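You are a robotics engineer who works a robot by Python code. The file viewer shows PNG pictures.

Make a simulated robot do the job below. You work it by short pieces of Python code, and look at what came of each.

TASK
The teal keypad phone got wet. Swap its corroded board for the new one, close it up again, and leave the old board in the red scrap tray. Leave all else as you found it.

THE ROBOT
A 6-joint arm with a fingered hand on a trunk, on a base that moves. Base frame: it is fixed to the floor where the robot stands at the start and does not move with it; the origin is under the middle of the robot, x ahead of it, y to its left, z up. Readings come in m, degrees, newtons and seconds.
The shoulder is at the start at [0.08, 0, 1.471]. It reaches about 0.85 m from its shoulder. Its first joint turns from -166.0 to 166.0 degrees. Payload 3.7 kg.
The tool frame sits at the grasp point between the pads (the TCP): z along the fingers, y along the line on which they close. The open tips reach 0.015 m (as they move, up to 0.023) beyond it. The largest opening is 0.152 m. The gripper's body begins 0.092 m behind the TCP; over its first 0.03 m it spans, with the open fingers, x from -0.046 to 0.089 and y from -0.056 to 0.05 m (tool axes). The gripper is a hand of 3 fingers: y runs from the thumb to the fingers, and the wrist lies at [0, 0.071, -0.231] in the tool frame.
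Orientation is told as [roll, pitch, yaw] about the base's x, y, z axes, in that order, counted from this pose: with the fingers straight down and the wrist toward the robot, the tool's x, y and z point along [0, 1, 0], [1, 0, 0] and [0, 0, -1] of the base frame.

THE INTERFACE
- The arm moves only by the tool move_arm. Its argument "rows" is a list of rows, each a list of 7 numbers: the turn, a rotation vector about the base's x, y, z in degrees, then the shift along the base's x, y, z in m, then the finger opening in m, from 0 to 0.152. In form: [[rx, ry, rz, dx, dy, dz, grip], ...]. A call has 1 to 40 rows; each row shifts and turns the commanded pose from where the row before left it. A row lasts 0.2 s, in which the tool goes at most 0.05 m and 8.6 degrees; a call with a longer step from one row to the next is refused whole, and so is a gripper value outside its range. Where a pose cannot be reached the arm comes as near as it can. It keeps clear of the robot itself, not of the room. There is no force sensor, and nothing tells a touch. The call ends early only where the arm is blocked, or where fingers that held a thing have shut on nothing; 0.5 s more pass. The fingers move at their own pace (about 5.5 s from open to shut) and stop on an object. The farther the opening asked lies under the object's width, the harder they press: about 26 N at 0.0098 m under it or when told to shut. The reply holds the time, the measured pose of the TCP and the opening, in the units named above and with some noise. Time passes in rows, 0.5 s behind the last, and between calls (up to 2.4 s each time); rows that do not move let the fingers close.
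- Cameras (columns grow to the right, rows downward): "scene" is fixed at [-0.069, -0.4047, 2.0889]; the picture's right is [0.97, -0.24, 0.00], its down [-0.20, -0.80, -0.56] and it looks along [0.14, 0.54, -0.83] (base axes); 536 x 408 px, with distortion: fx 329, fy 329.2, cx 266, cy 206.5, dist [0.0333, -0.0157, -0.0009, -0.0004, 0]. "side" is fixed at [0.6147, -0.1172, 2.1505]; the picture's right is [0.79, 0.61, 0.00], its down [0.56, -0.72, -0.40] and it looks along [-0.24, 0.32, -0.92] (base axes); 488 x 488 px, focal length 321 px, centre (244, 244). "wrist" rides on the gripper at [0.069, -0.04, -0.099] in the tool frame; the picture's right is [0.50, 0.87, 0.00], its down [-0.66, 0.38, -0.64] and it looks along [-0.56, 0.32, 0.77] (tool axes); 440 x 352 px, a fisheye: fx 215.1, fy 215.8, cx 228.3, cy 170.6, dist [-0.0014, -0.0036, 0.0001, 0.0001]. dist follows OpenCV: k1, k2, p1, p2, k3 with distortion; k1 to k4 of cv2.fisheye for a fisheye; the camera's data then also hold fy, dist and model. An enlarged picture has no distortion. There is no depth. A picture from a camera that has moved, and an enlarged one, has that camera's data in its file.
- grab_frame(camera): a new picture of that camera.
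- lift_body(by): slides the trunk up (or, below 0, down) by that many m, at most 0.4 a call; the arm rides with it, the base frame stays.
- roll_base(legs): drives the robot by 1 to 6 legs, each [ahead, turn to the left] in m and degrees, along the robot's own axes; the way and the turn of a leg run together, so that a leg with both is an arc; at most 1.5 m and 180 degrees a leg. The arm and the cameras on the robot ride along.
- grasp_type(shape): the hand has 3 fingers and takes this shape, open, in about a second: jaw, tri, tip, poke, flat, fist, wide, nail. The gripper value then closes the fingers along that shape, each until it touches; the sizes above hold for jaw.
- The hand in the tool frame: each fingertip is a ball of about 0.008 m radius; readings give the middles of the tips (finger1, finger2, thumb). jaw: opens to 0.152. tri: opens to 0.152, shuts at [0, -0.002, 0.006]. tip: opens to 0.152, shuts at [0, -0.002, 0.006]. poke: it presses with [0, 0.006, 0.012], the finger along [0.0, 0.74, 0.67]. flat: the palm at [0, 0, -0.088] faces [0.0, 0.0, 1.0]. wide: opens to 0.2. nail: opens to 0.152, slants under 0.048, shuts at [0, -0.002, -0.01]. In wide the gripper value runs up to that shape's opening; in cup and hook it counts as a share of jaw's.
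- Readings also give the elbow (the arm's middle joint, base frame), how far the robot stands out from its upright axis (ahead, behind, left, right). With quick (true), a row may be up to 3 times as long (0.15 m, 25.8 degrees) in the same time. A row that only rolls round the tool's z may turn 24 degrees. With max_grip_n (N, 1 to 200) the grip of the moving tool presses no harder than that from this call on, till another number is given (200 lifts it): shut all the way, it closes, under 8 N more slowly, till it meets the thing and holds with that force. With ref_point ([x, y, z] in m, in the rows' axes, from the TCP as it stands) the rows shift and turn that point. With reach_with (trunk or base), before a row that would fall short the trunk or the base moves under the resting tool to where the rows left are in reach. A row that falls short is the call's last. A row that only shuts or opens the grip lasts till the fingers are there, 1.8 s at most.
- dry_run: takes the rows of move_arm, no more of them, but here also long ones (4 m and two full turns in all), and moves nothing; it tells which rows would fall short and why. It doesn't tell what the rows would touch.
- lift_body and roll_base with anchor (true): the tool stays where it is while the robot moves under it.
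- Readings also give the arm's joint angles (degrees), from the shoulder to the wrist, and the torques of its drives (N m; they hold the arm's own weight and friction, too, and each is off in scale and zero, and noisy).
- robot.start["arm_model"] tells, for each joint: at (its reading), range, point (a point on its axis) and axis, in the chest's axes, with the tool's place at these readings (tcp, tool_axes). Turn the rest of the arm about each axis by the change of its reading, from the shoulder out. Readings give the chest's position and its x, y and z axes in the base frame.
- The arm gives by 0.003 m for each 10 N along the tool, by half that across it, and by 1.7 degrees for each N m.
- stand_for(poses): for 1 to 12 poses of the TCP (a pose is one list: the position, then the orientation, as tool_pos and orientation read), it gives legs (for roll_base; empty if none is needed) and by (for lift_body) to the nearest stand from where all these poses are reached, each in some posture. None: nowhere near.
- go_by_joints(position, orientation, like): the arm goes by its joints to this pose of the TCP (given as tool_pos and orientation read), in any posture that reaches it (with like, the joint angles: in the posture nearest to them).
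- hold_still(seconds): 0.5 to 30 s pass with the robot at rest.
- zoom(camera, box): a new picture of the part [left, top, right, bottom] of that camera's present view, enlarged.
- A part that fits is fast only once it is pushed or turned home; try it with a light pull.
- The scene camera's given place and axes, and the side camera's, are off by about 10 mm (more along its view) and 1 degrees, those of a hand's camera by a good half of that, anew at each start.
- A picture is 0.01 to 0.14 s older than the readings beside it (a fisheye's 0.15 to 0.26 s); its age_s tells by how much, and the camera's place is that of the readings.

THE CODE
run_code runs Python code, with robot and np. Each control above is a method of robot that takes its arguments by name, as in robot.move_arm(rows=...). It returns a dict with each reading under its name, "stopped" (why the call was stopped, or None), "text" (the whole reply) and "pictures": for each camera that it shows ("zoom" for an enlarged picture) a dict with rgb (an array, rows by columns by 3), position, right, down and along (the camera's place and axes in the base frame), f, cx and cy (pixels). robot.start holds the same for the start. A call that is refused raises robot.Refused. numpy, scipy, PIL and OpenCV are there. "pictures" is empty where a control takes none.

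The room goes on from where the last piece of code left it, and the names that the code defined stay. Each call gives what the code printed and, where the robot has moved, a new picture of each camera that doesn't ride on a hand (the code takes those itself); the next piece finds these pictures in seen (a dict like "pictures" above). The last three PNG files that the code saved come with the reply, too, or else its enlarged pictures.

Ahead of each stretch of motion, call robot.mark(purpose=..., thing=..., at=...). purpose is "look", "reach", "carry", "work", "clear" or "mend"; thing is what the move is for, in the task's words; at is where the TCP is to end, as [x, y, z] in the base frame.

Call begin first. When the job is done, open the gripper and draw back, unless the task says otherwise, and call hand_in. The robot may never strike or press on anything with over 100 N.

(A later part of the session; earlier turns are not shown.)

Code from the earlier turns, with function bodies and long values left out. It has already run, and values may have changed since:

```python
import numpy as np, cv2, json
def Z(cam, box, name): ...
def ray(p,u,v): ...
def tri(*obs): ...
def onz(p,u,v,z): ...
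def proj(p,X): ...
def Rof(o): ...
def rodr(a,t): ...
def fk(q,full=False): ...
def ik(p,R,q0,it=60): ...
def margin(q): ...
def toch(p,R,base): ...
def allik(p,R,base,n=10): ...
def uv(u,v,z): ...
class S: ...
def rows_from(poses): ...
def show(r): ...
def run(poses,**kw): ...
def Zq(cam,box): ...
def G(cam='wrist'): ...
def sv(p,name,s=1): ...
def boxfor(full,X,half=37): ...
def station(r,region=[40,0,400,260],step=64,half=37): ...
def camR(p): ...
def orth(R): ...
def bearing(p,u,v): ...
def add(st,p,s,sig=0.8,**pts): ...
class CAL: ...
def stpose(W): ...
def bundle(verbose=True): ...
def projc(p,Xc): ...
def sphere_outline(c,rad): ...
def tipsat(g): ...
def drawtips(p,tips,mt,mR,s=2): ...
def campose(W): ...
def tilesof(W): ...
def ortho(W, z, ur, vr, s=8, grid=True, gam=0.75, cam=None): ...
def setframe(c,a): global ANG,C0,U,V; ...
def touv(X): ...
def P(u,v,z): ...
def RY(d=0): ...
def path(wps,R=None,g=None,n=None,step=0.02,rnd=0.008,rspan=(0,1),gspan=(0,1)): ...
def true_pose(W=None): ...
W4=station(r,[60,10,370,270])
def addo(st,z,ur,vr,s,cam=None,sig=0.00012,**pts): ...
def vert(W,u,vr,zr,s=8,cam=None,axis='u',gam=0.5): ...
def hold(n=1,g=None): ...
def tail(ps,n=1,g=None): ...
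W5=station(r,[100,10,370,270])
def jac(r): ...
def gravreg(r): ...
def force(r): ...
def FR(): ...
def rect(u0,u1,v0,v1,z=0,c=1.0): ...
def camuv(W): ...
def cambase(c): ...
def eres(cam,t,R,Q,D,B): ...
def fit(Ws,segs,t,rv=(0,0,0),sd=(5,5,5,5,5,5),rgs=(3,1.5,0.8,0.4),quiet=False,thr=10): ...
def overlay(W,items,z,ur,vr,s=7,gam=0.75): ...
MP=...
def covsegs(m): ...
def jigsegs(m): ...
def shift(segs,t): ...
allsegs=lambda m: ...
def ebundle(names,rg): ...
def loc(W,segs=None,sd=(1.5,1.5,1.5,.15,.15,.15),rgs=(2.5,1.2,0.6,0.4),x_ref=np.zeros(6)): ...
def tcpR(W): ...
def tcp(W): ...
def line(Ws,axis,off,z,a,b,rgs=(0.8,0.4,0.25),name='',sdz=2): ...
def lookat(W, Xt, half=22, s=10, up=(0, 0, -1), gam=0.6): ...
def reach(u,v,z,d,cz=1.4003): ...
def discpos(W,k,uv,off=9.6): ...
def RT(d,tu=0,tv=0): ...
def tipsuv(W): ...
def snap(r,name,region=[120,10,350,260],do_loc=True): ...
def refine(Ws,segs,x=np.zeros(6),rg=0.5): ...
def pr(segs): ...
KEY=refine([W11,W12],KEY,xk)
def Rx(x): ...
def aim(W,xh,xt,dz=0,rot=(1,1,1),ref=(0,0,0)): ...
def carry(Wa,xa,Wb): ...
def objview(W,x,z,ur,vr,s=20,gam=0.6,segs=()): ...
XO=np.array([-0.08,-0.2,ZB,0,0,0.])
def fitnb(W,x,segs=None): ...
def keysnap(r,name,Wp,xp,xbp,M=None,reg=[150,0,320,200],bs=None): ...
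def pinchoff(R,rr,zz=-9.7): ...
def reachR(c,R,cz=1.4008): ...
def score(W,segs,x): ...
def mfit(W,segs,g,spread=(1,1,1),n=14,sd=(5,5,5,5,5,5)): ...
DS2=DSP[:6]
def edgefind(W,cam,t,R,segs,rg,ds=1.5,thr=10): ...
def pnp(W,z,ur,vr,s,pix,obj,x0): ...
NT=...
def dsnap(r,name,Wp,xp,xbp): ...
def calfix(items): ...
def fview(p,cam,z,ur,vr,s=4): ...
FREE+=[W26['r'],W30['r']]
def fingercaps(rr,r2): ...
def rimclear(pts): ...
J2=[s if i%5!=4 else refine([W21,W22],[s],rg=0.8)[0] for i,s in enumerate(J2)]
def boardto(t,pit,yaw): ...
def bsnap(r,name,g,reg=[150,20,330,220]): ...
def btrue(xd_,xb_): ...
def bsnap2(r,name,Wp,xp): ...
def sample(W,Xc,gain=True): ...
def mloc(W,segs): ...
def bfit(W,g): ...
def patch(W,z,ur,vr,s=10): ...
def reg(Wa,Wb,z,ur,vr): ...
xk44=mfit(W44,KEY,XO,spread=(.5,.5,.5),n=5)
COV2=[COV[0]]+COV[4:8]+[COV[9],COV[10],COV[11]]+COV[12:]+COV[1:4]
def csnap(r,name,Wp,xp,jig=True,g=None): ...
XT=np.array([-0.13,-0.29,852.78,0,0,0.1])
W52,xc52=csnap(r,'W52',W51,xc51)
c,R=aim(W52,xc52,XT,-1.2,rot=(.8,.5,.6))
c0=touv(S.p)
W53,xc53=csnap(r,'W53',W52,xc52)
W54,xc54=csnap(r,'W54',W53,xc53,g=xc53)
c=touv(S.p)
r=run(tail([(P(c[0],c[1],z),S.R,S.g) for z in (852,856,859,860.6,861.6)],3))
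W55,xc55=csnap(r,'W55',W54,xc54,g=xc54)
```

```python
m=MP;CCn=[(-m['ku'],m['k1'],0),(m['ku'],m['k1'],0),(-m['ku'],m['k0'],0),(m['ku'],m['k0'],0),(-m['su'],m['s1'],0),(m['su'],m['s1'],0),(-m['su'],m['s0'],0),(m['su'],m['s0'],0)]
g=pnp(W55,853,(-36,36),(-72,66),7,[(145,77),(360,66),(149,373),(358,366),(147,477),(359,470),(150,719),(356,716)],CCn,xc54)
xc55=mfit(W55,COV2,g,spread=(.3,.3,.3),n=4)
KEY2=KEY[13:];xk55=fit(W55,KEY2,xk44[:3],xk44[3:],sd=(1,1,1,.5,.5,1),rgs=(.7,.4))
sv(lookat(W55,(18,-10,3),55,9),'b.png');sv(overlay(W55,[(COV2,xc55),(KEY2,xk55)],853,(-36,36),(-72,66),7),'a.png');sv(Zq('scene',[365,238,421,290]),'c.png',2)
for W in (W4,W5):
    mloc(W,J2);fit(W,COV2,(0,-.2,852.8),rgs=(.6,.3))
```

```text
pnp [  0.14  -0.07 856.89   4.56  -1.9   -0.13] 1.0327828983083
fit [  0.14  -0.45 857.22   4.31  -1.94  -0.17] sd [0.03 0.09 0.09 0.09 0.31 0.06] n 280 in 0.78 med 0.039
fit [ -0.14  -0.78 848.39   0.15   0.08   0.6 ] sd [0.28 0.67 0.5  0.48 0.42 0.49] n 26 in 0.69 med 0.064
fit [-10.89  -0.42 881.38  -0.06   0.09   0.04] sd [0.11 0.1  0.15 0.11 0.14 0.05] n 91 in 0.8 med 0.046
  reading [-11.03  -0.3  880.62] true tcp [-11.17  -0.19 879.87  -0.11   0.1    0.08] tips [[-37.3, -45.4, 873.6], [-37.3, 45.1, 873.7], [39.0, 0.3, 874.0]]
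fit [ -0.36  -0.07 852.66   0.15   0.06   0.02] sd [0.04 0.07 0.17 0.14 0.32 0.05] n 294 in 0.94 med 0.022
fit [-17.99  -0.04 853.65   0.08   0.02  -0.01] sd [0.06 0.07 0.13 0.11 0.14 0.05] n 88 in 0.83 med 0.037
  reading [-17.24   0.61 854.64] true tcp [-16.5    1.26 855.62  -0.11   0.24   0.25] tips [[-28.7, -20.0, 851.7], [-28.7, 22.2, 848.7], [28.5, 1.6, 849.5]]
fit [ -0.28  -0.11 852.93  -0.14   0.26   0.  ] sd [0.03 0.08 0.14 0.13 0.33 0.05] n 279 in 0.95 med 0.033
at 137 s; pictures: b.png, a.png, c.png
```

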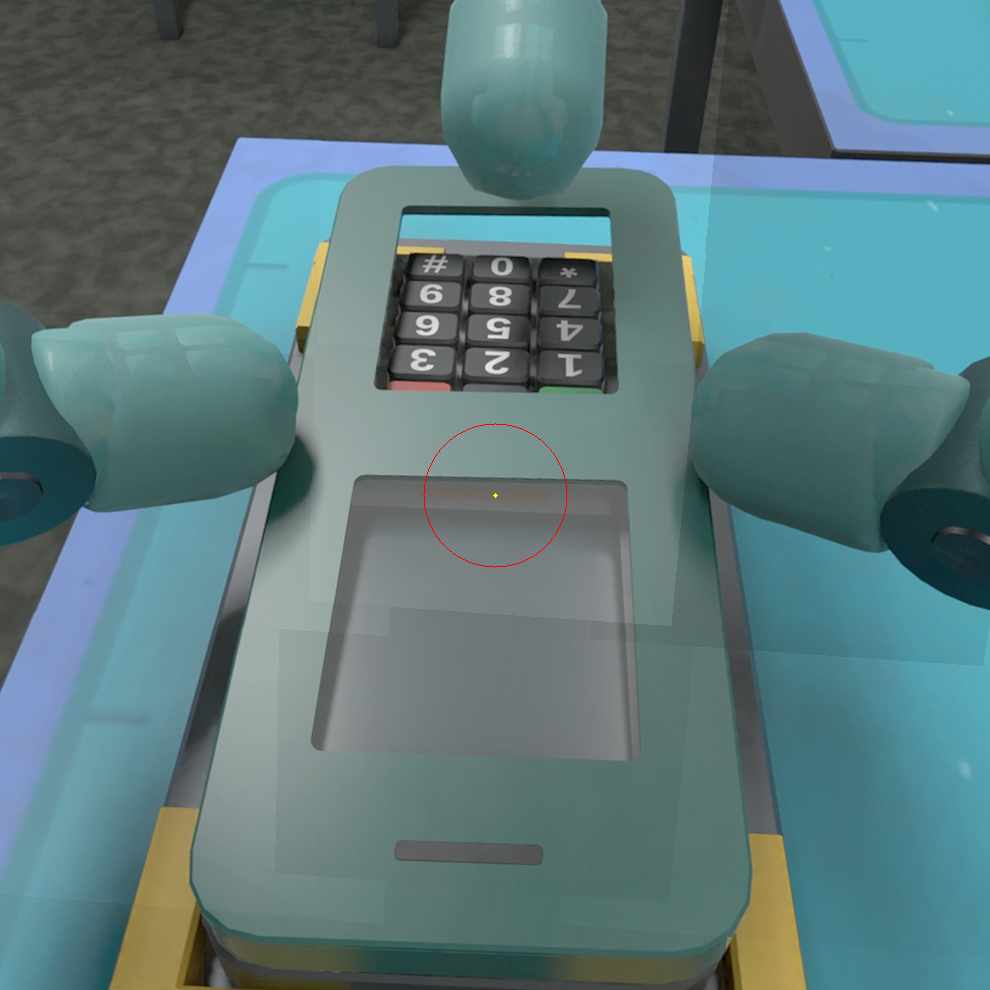

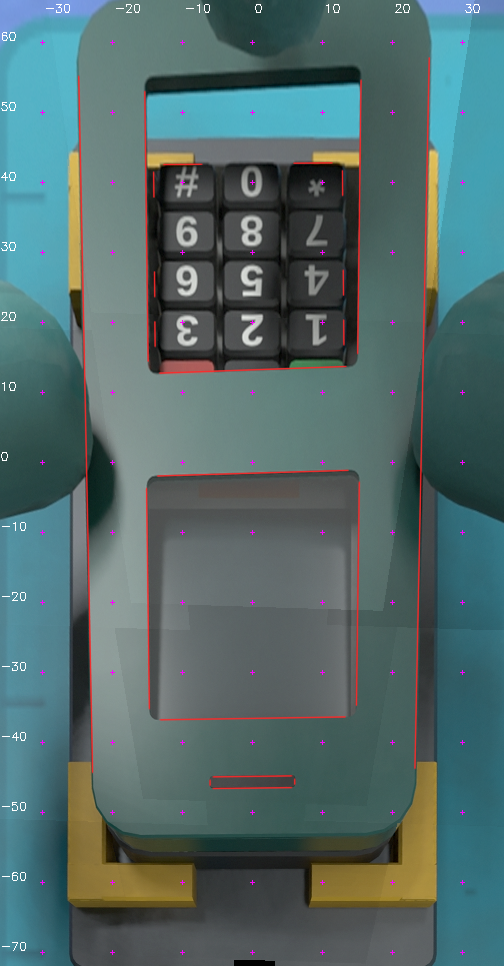

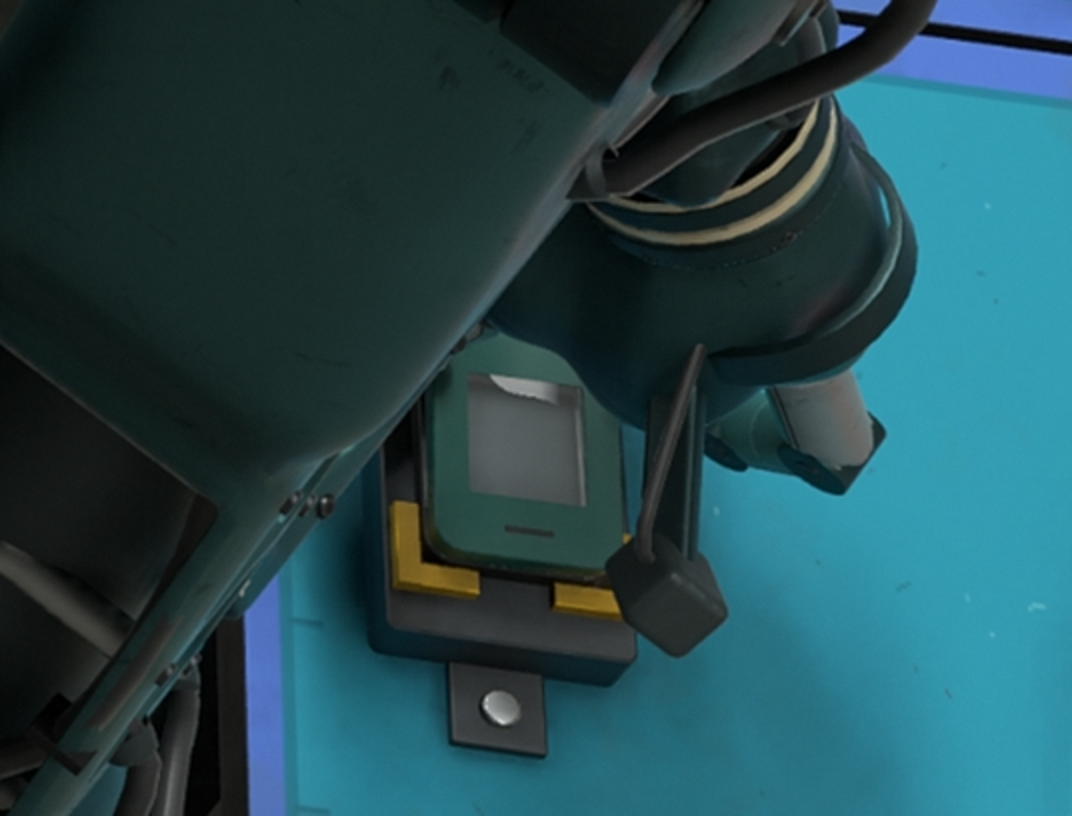

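```python
c=touv(S.p)
robot.mark(purpose='mend',thing='teal keypad phone front cover',at=P(c[0]-1.5,c[1],c[2]+13).tolist())
r=run(tail([(P(c[0]+du,c[1],c[2]+dz),S.R,S.g) for du,dz in ((-1.2,0.6),(-1.5,2.5),(-1.5,6),(-1.5,10.5),(-1.5,13))],3));FREE.append(r)
W56,xc56=csnap(r,'W56',W55,xc55)
print(tipsuv(W56)-xc56[:3])
sv(lookat(W56,(18,-10,3),55,9),'b.png');sv(objview(W56,xc56,0,(-30,30),(-62,60),8,segs=COV2),'a.png')
```

```text
STOPPED clock: 139.0
tool_pos: [0.565, 0.049, 0.8731]
orientation: [-13.8, -7.5, 126.8]
grip_width: 0.0474
shape: nail
fingertips: [[0.0275, 0.0152, -0.0082], [-0.0239, 0.0138, -0.0097], [-0.0003, -0.0285, -0.01]]
joint angles: [-48.1, -18.5, 0.0, 124.7, -31.9, -91.5, -92.6]
joint torques: [-0.18, 0.3, -1.03, 4.21, -0.54, 0.27, -0.06]
elbow: [0.2764, -0.0925, 1.0646]
joints allow a turn about the tool's z of: [30.0, -30.0]
trunk travel left (down, up): [-0.761, 0.079]
robot x, y, heading: [0.2623, -0.0358, -14.6]
stands out: [0.337, 0.268, 0.304, 0.304]
chest position: [0.2641, -0.0339, 1.401]
chest axes: [[0.9678, -0.2518, 0.0001], [0.2518, 0.9678, 0.0003], [-0.0002, -0.0003, 1.0]]
stopped in row 7: the held thing left the tool; the commanded pose is now the measured one
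stopped stopped in row 7: the held thing left the tool; the commanded pose is now the measured one
clock 139.0
tool_pos [0.565, 0.049, 0.8731]
orientation [-13.8, -7.5, 126.8]
grip_width 0.0474
fingertips [[0.0275, 0.0152, -0.0082], [-0.0239, 0.0138, -0.0097], [-0.0003, -0.0285, -0.01]]
joint angles [-48.1, -18.5, 0.0, 124.7, -31.9, -91.5, -92.6]
joint torques [-0.18, 0.3, -1.03, 4.21, -0.54, 0.27, -0.06]
robot x, y, heading [0.2623, -0.0358, -14.6]
chest position [0.2641, -0.0339, 1.401]
cmd [0.565  0.049  0.8731] err mm [0. 0. 0.]
force (array([-0.3, -0.4, -0.4]), array([ 0.12, -0.07,  0.05])) 
tips [[-27.2, -1.3, 876.1], [0.7, 39.9, 889.4], [24.6, -0.8, 878.6]]
fit [  0.26  16.   871.62  -0.15   0.01   0.07] sd [0.12 0.08 0.15 0.1  0.14 0.08] n 64 in 0.97 med 0.028
  reading [  0.16  15.9  872.66] true tcp [  0.05  15.79 873.71  13.71   7.57 -30.45] tips [[-27.3, -1.4, 877.1], [0.6, 39.7, 890.5], [24.5, -1.0, 879.7]]
fit [ -1.15  -0.31 868.04   6.75   2.77   1.42] sd [0.07 0.16 0.17 0.21 0.61 0.16] n 161 in 0.6 med 0.156
in-hand change [ 0.1  -0.1  -2.3   2.57  4.71  1.39]
[[-26.151   -1.0923   9.0572]
 [  1.749   40.0077  22.4572]
 [ 25.649   -0.6923  11.6572]]
at 139 s; pictures: scene, side, b.png, a.png
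```

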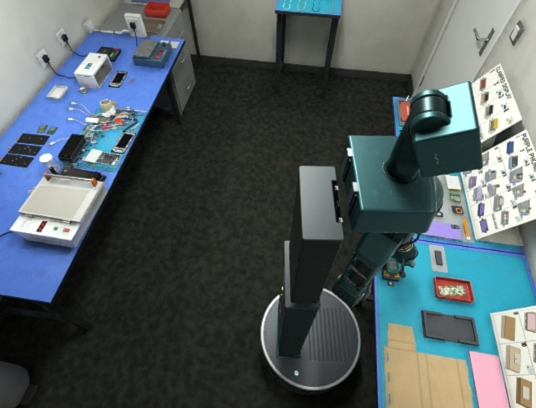

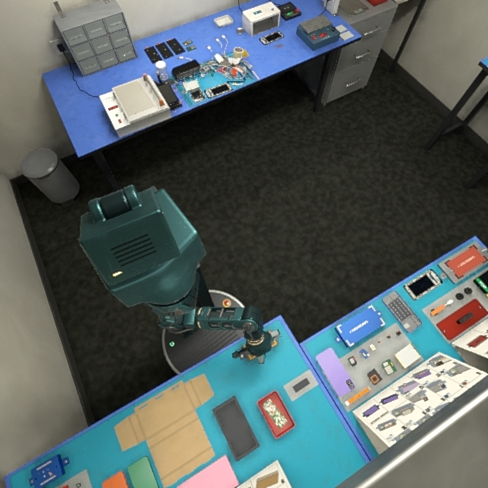

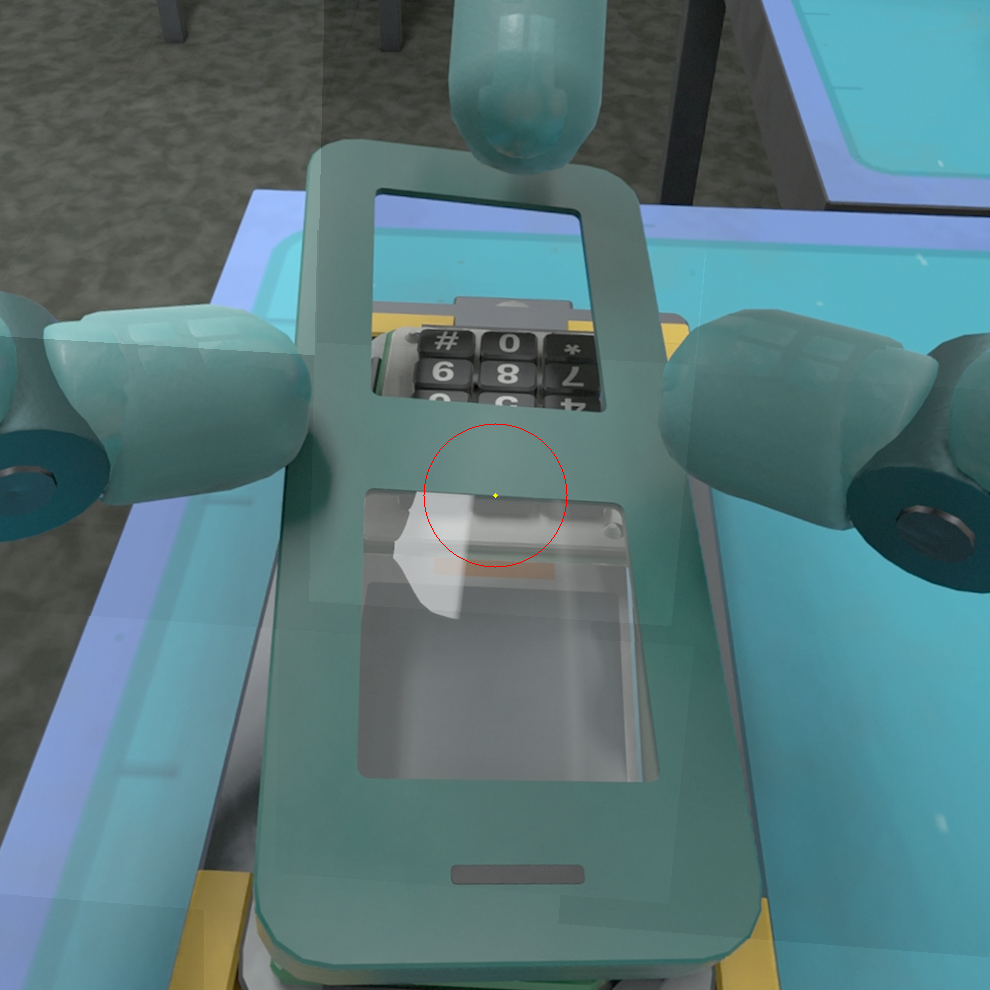

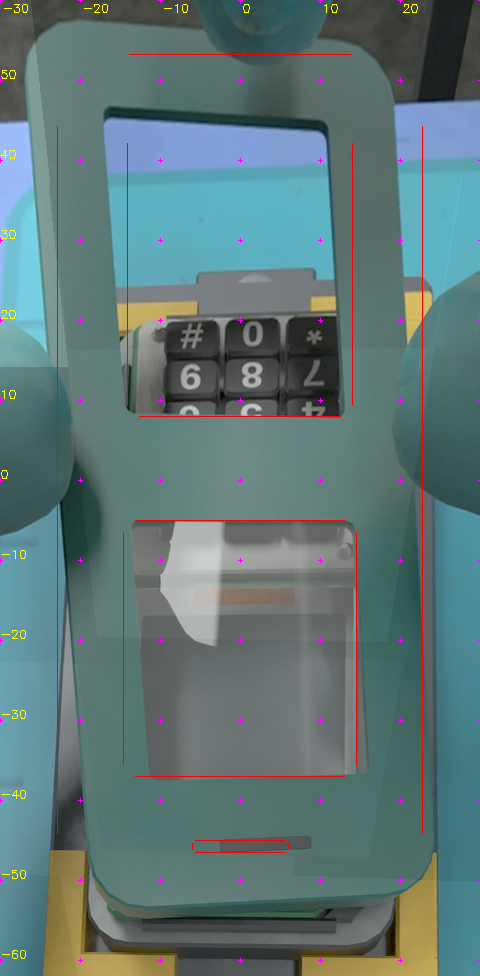

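```python
r=robot.hold_still(seconds=0.6)
print(r['text'])
z=robot.zoom(camera='scene',box=[365,238,421,290])
a=z['pictures']['zoom']['rgb']
z2=robot.zoom(camera='side',box=[225,310,295,380])
b=z2['pictures']['zoom']['rgb']
w=robot.grab_frame(camera='wrist')
c=w['pictures']['wrist']['rgb']
from PIL import Image
Image.fromarray(a).save('a.png');Image.fromarray(b).save('b.png');Image.fromarray(c).resize((880,704)).save('c.png')
import inspect
```

```text
clock: 139.9
tool_pos: [0.565, 0.0492, 0.8728]
orientation: [-13.7, -7.5, 126.8]
grip_width: 0.0413
shape: nail
fingertips: [[0.0265, 0.0145, -0.0097], [-0.0254, 0.0139, -0.0092], [0.0005, -0.0288, -0.0095]]
joint angles: [-48.1, -18.5, 0.0, 124.7, -31.9, -91.5, -92.6]
joint torques: [-0.21, 0.71, -0.74, 4.35, -0.54, 0.26, -0.02]
elbow: [0.2764, -0.0925, 1.0646]
trunk travel left (down, up): [-0.761, 0.079]
robot x, y, heading: [0.2622, -0.0358, -14.6]
stands out: [0.336, 0.268, 0.304, 0.304]
chest position: [0.2644, -0.0334, 1.401]
chest axes: [[0.9677, -0.2519, 0.0], [0.2519, 0.9677, -0.0001], [0.0, 0.0001, 1.0]]
at 140 s; pictures: scene, side, a.png, b.png, c.png
```

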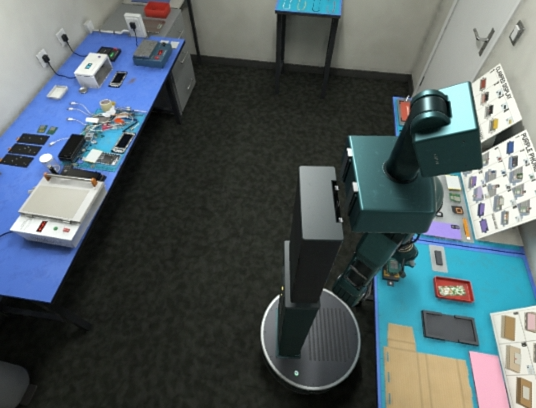

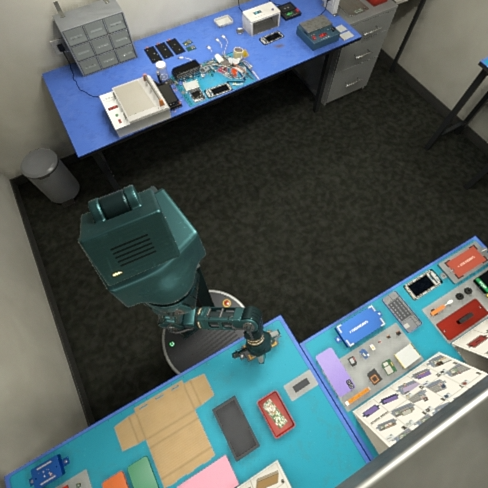

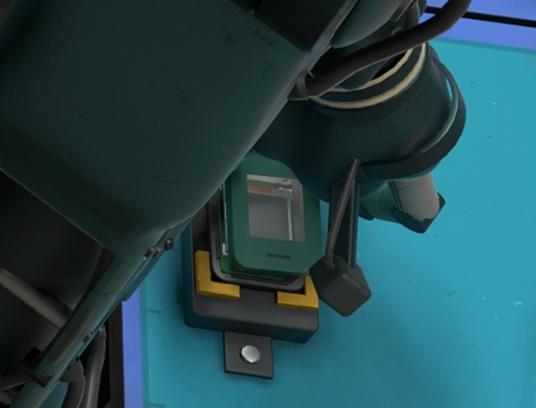

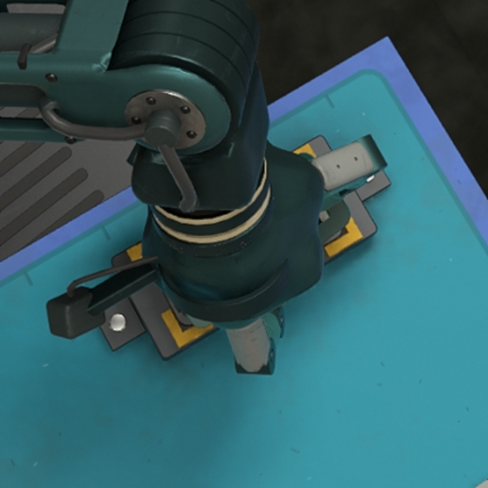

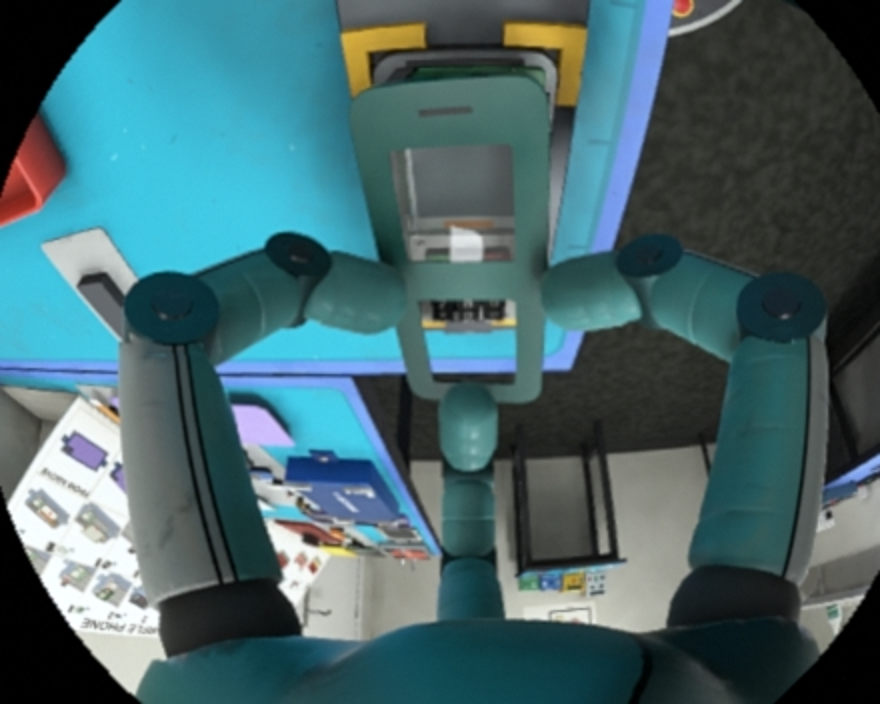

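```python
W57=snap(r,'W57',[140,0,330,230],False)
mloc(W57,J2)
print(tcp(W57))
im=overlay(W57,[],865,(-45,45),(-70,80),s=6)
sv(im,'a.png',1)
sv(lookat(W57,(18,-10,3),55,9),'b.png',1)
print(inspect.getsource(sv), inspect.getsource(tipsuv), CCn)
```

```text
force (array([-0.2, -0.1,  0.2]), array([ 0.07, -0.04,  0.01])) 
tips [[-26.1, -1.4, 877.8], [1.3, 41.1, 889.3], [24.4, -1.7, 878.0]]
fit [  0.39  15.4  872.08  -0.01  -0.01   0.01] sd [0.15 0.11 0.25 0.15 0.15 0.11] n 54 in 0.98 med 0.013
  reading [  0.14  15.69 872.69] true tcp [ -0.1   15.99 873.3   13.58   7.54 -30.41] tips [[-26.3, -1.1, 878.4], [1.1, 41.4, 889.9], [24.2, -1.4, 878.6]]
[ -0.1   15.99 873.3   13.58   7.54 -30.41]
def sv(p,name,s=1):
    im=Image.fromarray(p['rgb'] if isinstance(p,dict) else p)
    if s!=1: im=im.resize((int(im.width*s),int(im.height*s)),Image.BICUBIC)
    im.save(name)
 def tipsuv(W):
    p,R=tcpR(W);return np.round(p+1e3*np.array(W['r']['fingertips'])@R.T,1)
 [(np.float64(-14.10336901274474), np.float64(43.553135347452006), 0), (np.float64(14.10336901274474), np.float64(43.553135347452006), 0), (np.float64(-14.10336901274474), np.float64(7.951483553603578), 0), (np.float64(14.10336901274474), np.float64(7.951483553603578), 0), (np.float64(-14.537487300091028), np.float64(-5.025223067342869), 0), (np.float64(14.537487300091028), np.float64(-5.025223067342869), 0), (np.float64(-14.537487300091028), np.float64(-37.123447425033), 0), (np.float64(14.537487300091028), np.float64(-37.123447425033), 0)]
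at 140 s; pictures: a.png, b.png
```

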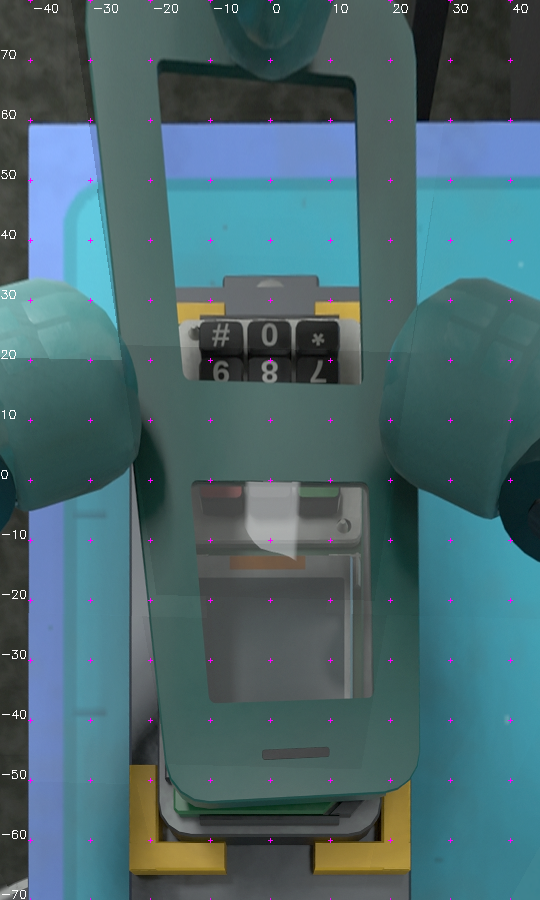

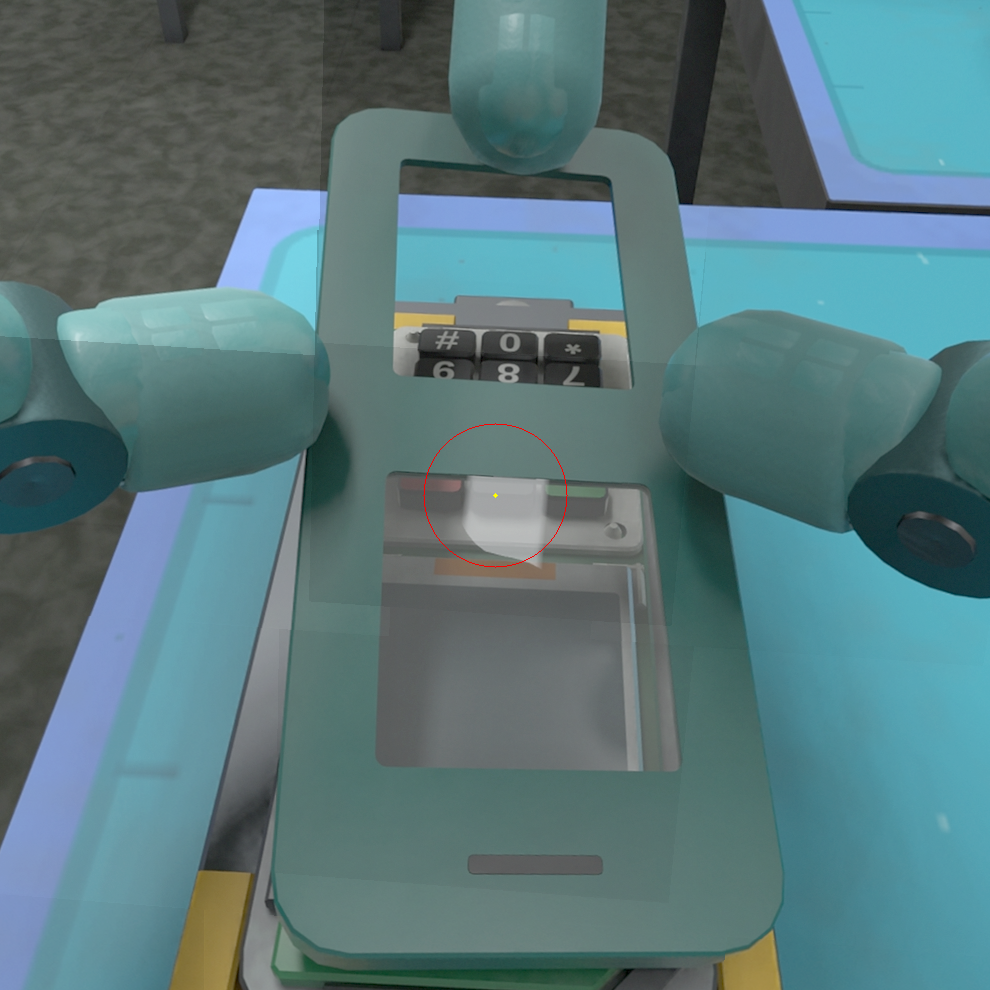

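```python
pix=[(158,60),(357,78),(182,378),(364,384),(190,480),(368,482),(210,703),(374,698)]
g=pnp(W57,865,(-45,45),(-70,80),6,pix,CCn,np.array([0,0,868.,0,0,0]))
x57=mfit(W57,COV2,g,spread=(.6,.6,.6),n=10)
print(x57)
Rr=Rx(x57)
for q in [(-22.8,-53.2,-7.4),(22.8,-53.2,-7.4),(-22.8,53.2,-7.4),(22.8,53.2,-7.4)]: print(np.round(Rr@np.array(q)+x57[:3],1))
print('tips in cover frame',np.round((tipsuv(W57)-x57[:3])@Rr,1))
sv(overlay(W57,[(COV2,x57)],865,(-45,45),(-70,80),s=6),'a.png')
print(W56['r']['fingertips'])
```

```text
pnp [  1.46   1.65 869.16  12.22   6.42   4.55] 5.049248035257976
fit [  1.31   1.28 869.58  12.03   5.84   4.49] sd [0.04 0.11 0.12 0.15 0.43 0.08] n 266 in 0.77 med 0.083
[  1.3144   1.2842 869.5765  12.0295   5.8406   4.4919]
[-18.5 -51.1 853.2]
[ 26.7 -47.1 849. ]
[-25.7  52.7 875.8]
[ 19.6  56.7 871.5]
tips in cover frame [[-28.4   1.4   6.1]
 [  1.4  43.4  11.6]
 [ 21.6  -2.2  11.8]]
[[0.0275, 0.0152, -0.0082], [-0.0239, 0.0138, -0.0097], [-0.0003, -0.0285, -0.01]]
at 140 s; pictures: a.png
```

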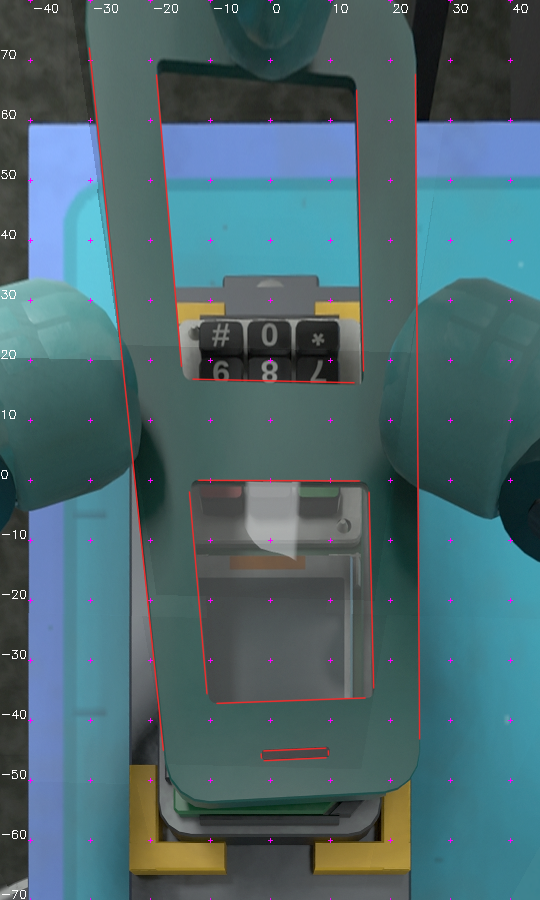

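```python
xs=np.array([-0.67,-0.21,848.46,0,0,0]);xk=np.array([-0.1,-0.7,848.4,0,0,0.7])
sv(overlay(W57,[(DS2,xs),(KEY2,xk),(NT,XO)],849,(-32,32),(-62,55),s=9),'a.png')
c,R=aim(W57,x57,XT,8)
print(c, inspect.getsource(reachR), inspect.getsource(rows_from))
print(reachR(c,R))
z=robot.zoom(camera='scene',box=[378,250,408,280]);sv(z['pictures']['zoom']['rgb'],'b.png',1.5)
```

```text
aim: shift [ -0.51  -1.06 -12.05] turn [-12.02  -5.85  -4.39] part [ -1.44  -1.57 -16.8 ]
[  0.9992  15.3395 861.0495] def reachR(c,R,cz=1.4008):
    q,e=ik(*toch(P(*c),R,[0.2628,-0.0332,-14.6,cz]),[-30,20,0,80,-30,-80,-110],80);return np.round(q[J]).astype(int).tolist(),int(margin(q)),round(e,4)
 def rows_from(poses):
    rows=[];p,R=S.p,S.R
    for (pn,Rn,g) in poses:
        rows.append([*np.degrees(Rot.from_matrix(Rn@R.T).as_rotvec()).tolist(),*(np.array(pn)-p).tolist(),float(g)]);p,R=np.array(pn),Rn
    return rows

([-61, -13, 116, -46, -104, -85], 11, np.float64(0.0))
at 140 s; pictures: a.png, b.png
```

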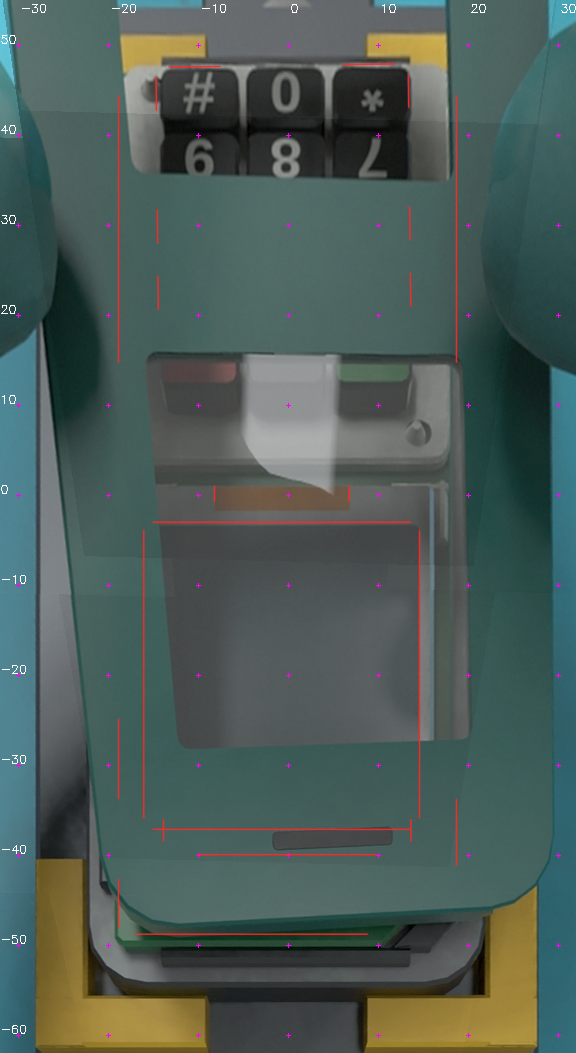

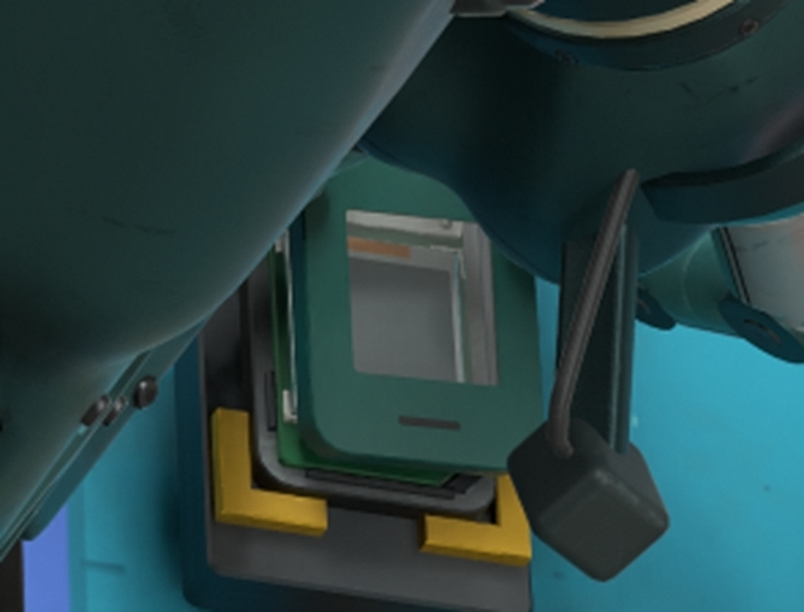

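```python
robot.mark(purpose='mend',thing='front cover of the teal phone',at=P(*c).tolist())
ps=path([P(*c)],R,n=10)
r=run(tail(ps[:5],3),max_grip_n=10)
W58,x58=csnap(r,'W58',W57,x57)
def corners(x):
    Rr=Rx(x);return np.round([Rr@np.array(q)+x[:3] for q in [(-22.8,-53.2,-7.4),(22.8,-53.2,-7.4),(-22.8,53.2,-7.4),(22.8,53.2,-7.4)]],1)
print(corners(x58));print('tips in cover frame',np.round((tipsuv(W58)-x58[:3])@Rx(x58),1))
sv(overlay(W58,[(COV2,x58)],862,(-45,45),(-70,80),s=6),'a.png')
sv(lookat(W58,(18,-10,3),55,9),'b.png',1)
```

```text
stopped None
clock 141.8
tool_pos [0.5627, 0.0498, 0.867]
orientation [-10.1, -2.0, 124.1]
grip_width 0.0405
fingertips [[0.025, 0.0142, -0.0082], [-0.0254, 0.0139, -0.0092], [0.0005, -0.0288, -0.0095]]
joint angles [-55.2, -15.7, 0.0, 120.8, -39.3, -98.1, -87.8]
joint torques [0.09, 1.32, -0.61, 4.21, -0.62, 0.17, -0.08]
robot x, y, heading [0.2622, -0.0358, -14.6]
chest position [0.2642, -0.0336, 1.401]
cmd [0.5646 0.0486 0.8671] err mm [-1.8614  1.1903 -0.0747]
force (array([ 0.1, -0.2,  0.2]), array([0.08, 0.06, 0.06])) 
tips [[-25.9, 1.7, 872.5], [1.6, 42.8, 882.3], [23.3, -1.8, 876.6]]
fit [  0.45  15.52 869.97   0.03   0.     0.19] sd [0.11 0.1  0.25 0.14 0.15 0.06] n 64 in 0.94 med 0.037
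  reading [  0.07  15.89 868.32] true tcp [ -0.31  16.25 866.67  10.01   1.91 -33.22] tips [[-26.3, 2.2, 870.9], [1.3, 43.2, 880.6], [22.9, -1.5, 875.0]]
fit [  1.34   1.76 864.65   6.63   1.84   2.25] sd [0.04 0.11 0.14 0.17 0.44 0.06] n 262 in 0.77 med 0.076
in-hand change [ 0.73  0.58  0.07  0.58 -1.08  0.27]
[[-19.7 -51.1 851.8]
 [ 25.8 -49.3 850.5]
 [-23.7  54.5 864.1]
 [ 21.9  56.4 862.8]]
tips in cover frame [[-27.8   2.2   5.2]
 [  1.2  43.   11.1]
 [ 21.1  -2.8  11.4]]
at 142 s; pictures: scene, side, a.png, b.png
```

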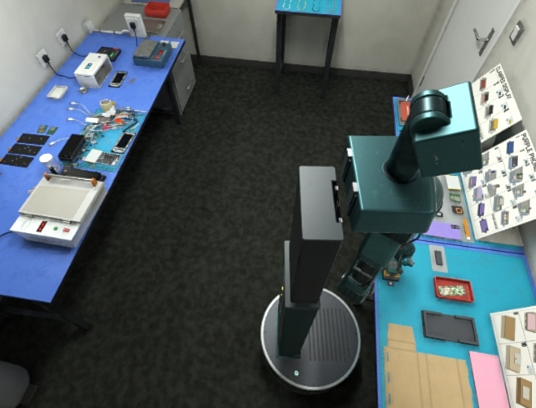

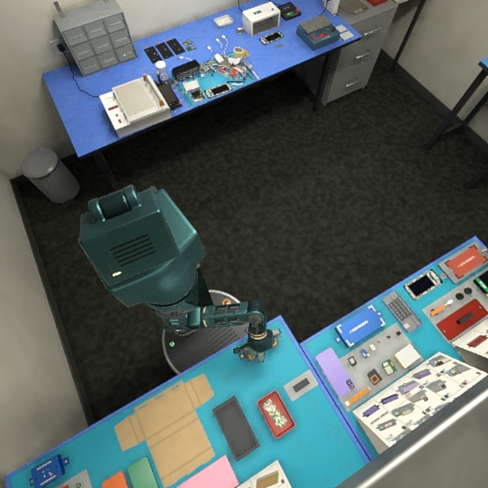

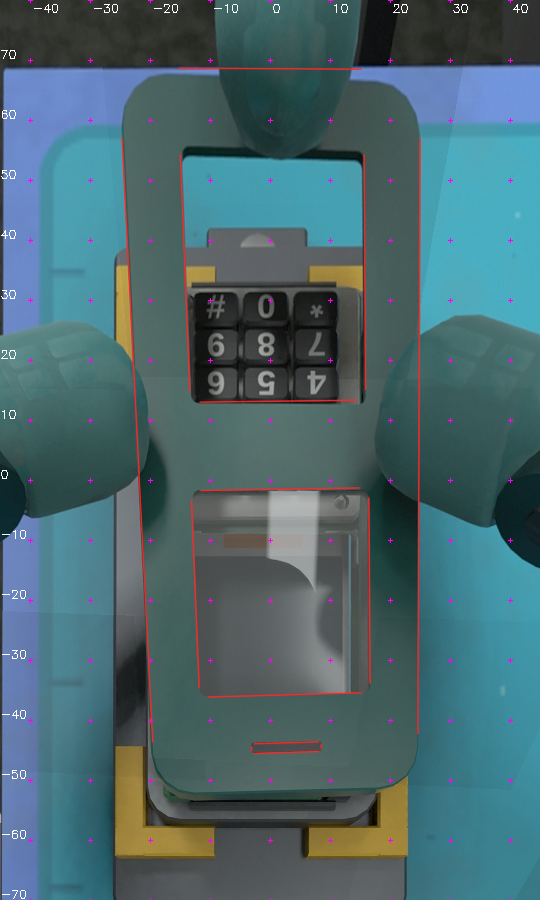

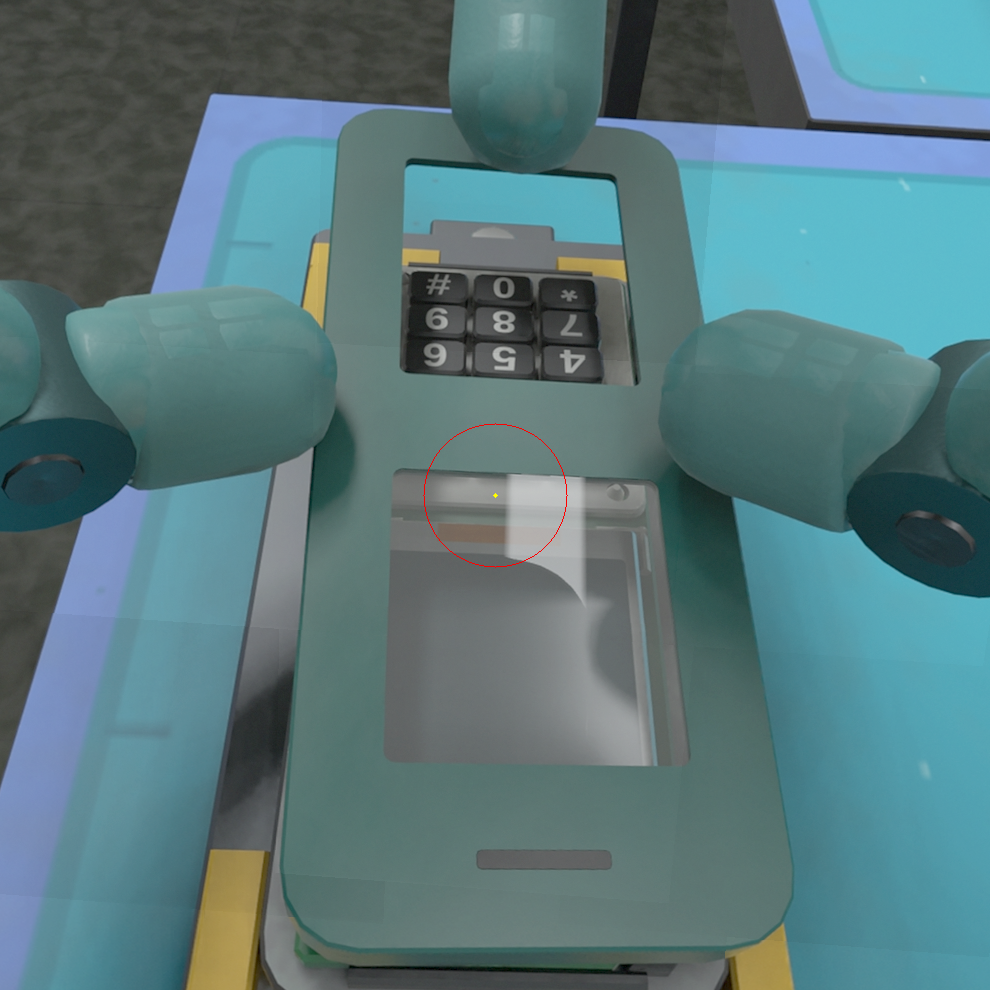

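```python
c,R=aim(W58,x58,XT,5.5)
print(c,reachR(c,R))
r=run(tail(path([P(*c)],R,n=6),3))
W59,x59=csnap(r,'W59',W58,x58)
print(corners(x59));print('tips in cover frame',np.round((tipsuv(W59)-x59[:3])@Rx(x59),1))
sv(overlay(W59,[(COV2,x59)],858,(-45,45),(-70,80),s=6),'a.png')
sv(lookat(W59,(18,-10,3),55,9),'b.png',1)
```

```text
aim: shift [-0.95 -1.87 -8.1 ] turn [-6.63 -1.84 -2.15] part [ -1.47  -2.05 -11.87]
[  0.2977  14.0025 858.9748] ([-60, -12, 115, -45, -104, -86], 11, np.float64(0.0))
stopped None
clock 143.7
tool_pos [0.5615, 0.0491, 0.8589]
orientation [-5.6, 3.5, 122.1]
grip_width 0.0404
fingertips [[0.0249, 0.0142, -0.009], [-0.0254, 0.0139, -0.0092], [0.0005, -0.0288, -0.0095]]
joint angles [-60.4, -12.3, 0.0, 115.2, -45.1, -104.5, -85.7]
joint torques [-0.11, 2.37, -0.79, 3.94, -0.75, 0.03, -0.07]
robot x, y, heading [0.2622, -0.0358, -14.6]
chest position [0.2643, -0.0334, 1.401]
cmd [0.563  0.0473 0.859 ] err mm [-1.4579  1.8414 -0.0748]
force (array([ 0.3,  0.3, -0. ]), array([-0.02,  0.05,  0.  ])) 
tips [[-29.0, 2.1, 864.8], [-0.3, 43.1, 870.0], [19.9, -2.6, 870.3]]
fit [ -3.15  15.61 859.34  -0.02  -0.02   0.14] sd [0.08 0.08 0.25 0.14 0.15 0.05] n 67 in 0.93 med 0.029
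  reading [ -2.35  14.73 859.18] true tcp [ -1.55  13.84 859.02   5.63  -3.49 -35.22] tips [[-28.3, 1.3, 864.7], [0.6, 42.2, 869.8], [20.6, -3.6, 870.2]]
fit [  0.28  -0.64 859.36  -0.38  -0.06   0.03] sd [0.03 0.08 0.13 0.14 0.37 0.05] n 270 in 0.84 med 0.045
in-hand change [ 0.68  0.19  0.62 -0.34  0.09 -0.17]
[[-22.5 -53.9 852.3]
 [ 23.1 -53.9 852.3]
 [-22.5  52.5 851.6]
 [ 23.1  52.5 851.6]]
tips in cover frame [[-28.6   1.9   5.4]
 [  0.4  42.8  10.7]
 [ 20.3  -3.   10.8]]
at 144 s; pictures: scene, side, a.png, b.png
```

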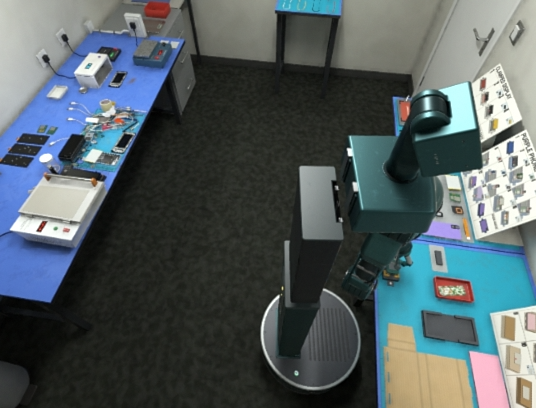

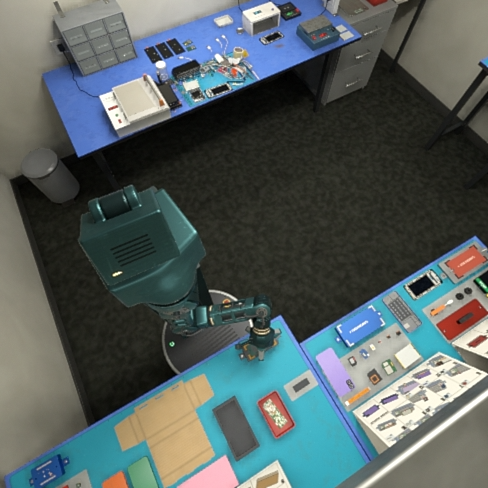

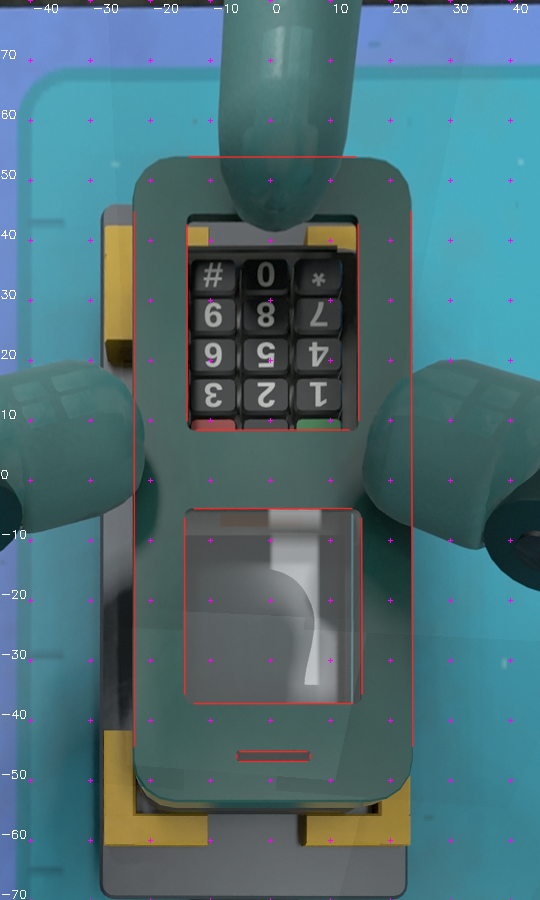

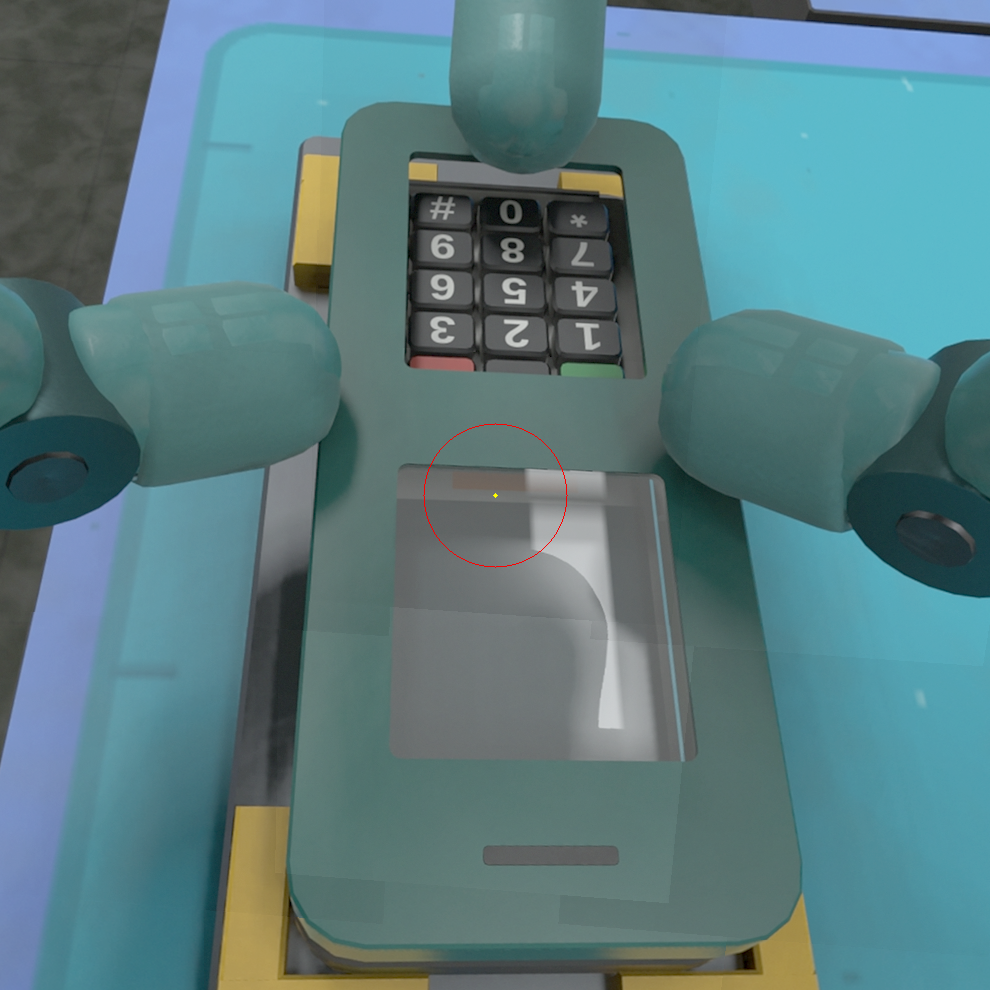

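```python
c,R=aim(W59,x59,XT,2.3,rot=(0.7,0,0))
print(c)
robot.mark(purpose='carry',thing='front cover of the teal phone',at=P(c[0],c[1],c[2]-2.5).tolist())
r=run(tail(path([P(*c)],R,n=4),3))
W60,x60=csnap(r,'W60',W59,x59)
print(corners(x60));print('tips in cover frame',np.round((tipsuv(W60)-x60[:3])@Rx(x60),1))
sv(overlay(W60,[(COV2,x60)],854,(-45,45),(-70,80),s=6),'a.png')
sv(lookat(W60,(18,-10,3),55,9),'b.png',1)
```

```text
aim: shift [-0.41  0.36 -4.21] turn [0.27 0.   0.  ] part [-0.41  0.35 -6.58]
[ -0.1151  14.3587 854.7611]
stopped None
clock 145.3
tool_pos [0.5602, 0.0475, 0.855]
orientation [-5.8, 3.1, 122.2]
grip_width 0.0408
fingertips [[0.0243, 0.0151, -0.0101], [-0.0254, 0.0139, -0.0092], [0.0005, -0.0288, -0.0095]]
joint angles [-60.0, -12.7, 0.0, 114.7, -44.5, -103.2, -84.9]
joint torques [-0.03, 1.99, -0.62, 3.84, -0.85, -0.11, -0.12]
robot x, y, heading [0.2622, -0.0358, -14.6]
chest position [0.2625, -0.0327, 1.4017]
cmd [0.5627 0.0477 0.8548] err mm [-2.5154 -0.247   0.2389]
force (array([ 0.3, -0.4,  0. ]), array([-0.04,  0.03, -0.  ])) 
tips [[-29.6, 1.9, 862.3], [-0.3, 41.9, 866.6], [19.9, -3.8, 866.5]]
fit [ -3.41  13.85 856.81  -0.05  -0.03   0.14] sd [0.07 0.07 0.14 0.11 0.15 0.04] n 88 in 0.91 med 0.025
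  reading [ -2.41  13.66 855.6 ] true tcp [ -1.41  13.47 854.39   5.98  -3.01 -35.21] tips [[-28.6, 1.8, 861.1], [0.8, 41.7, 865.4], [20.8, -4.0, 865.3]]
fit [  0.16  -0.8  854.79   0.14   0.03   0.85] sd [0.03 0.08 0.13 0.13 0.37 0.05] n 266 in 0.86 med 0.036
in-hand change [-0.28  0.22  0.21 -0.04 -0.08  0.78]
[[-21.9 -54.3 847.3]
 [ 23.7 -53.6 847.2]
 [-23.4  52.1 847.5]
 [ 22.2  52.7 847.5]]
tips in cover frame [[-28.7   3.    6.3]
 [  1.3  42.5  10.5]
 [ 20.6  -3.5  10.5]]
at 145 s; pictures: scene, side, a.png, b.png
```

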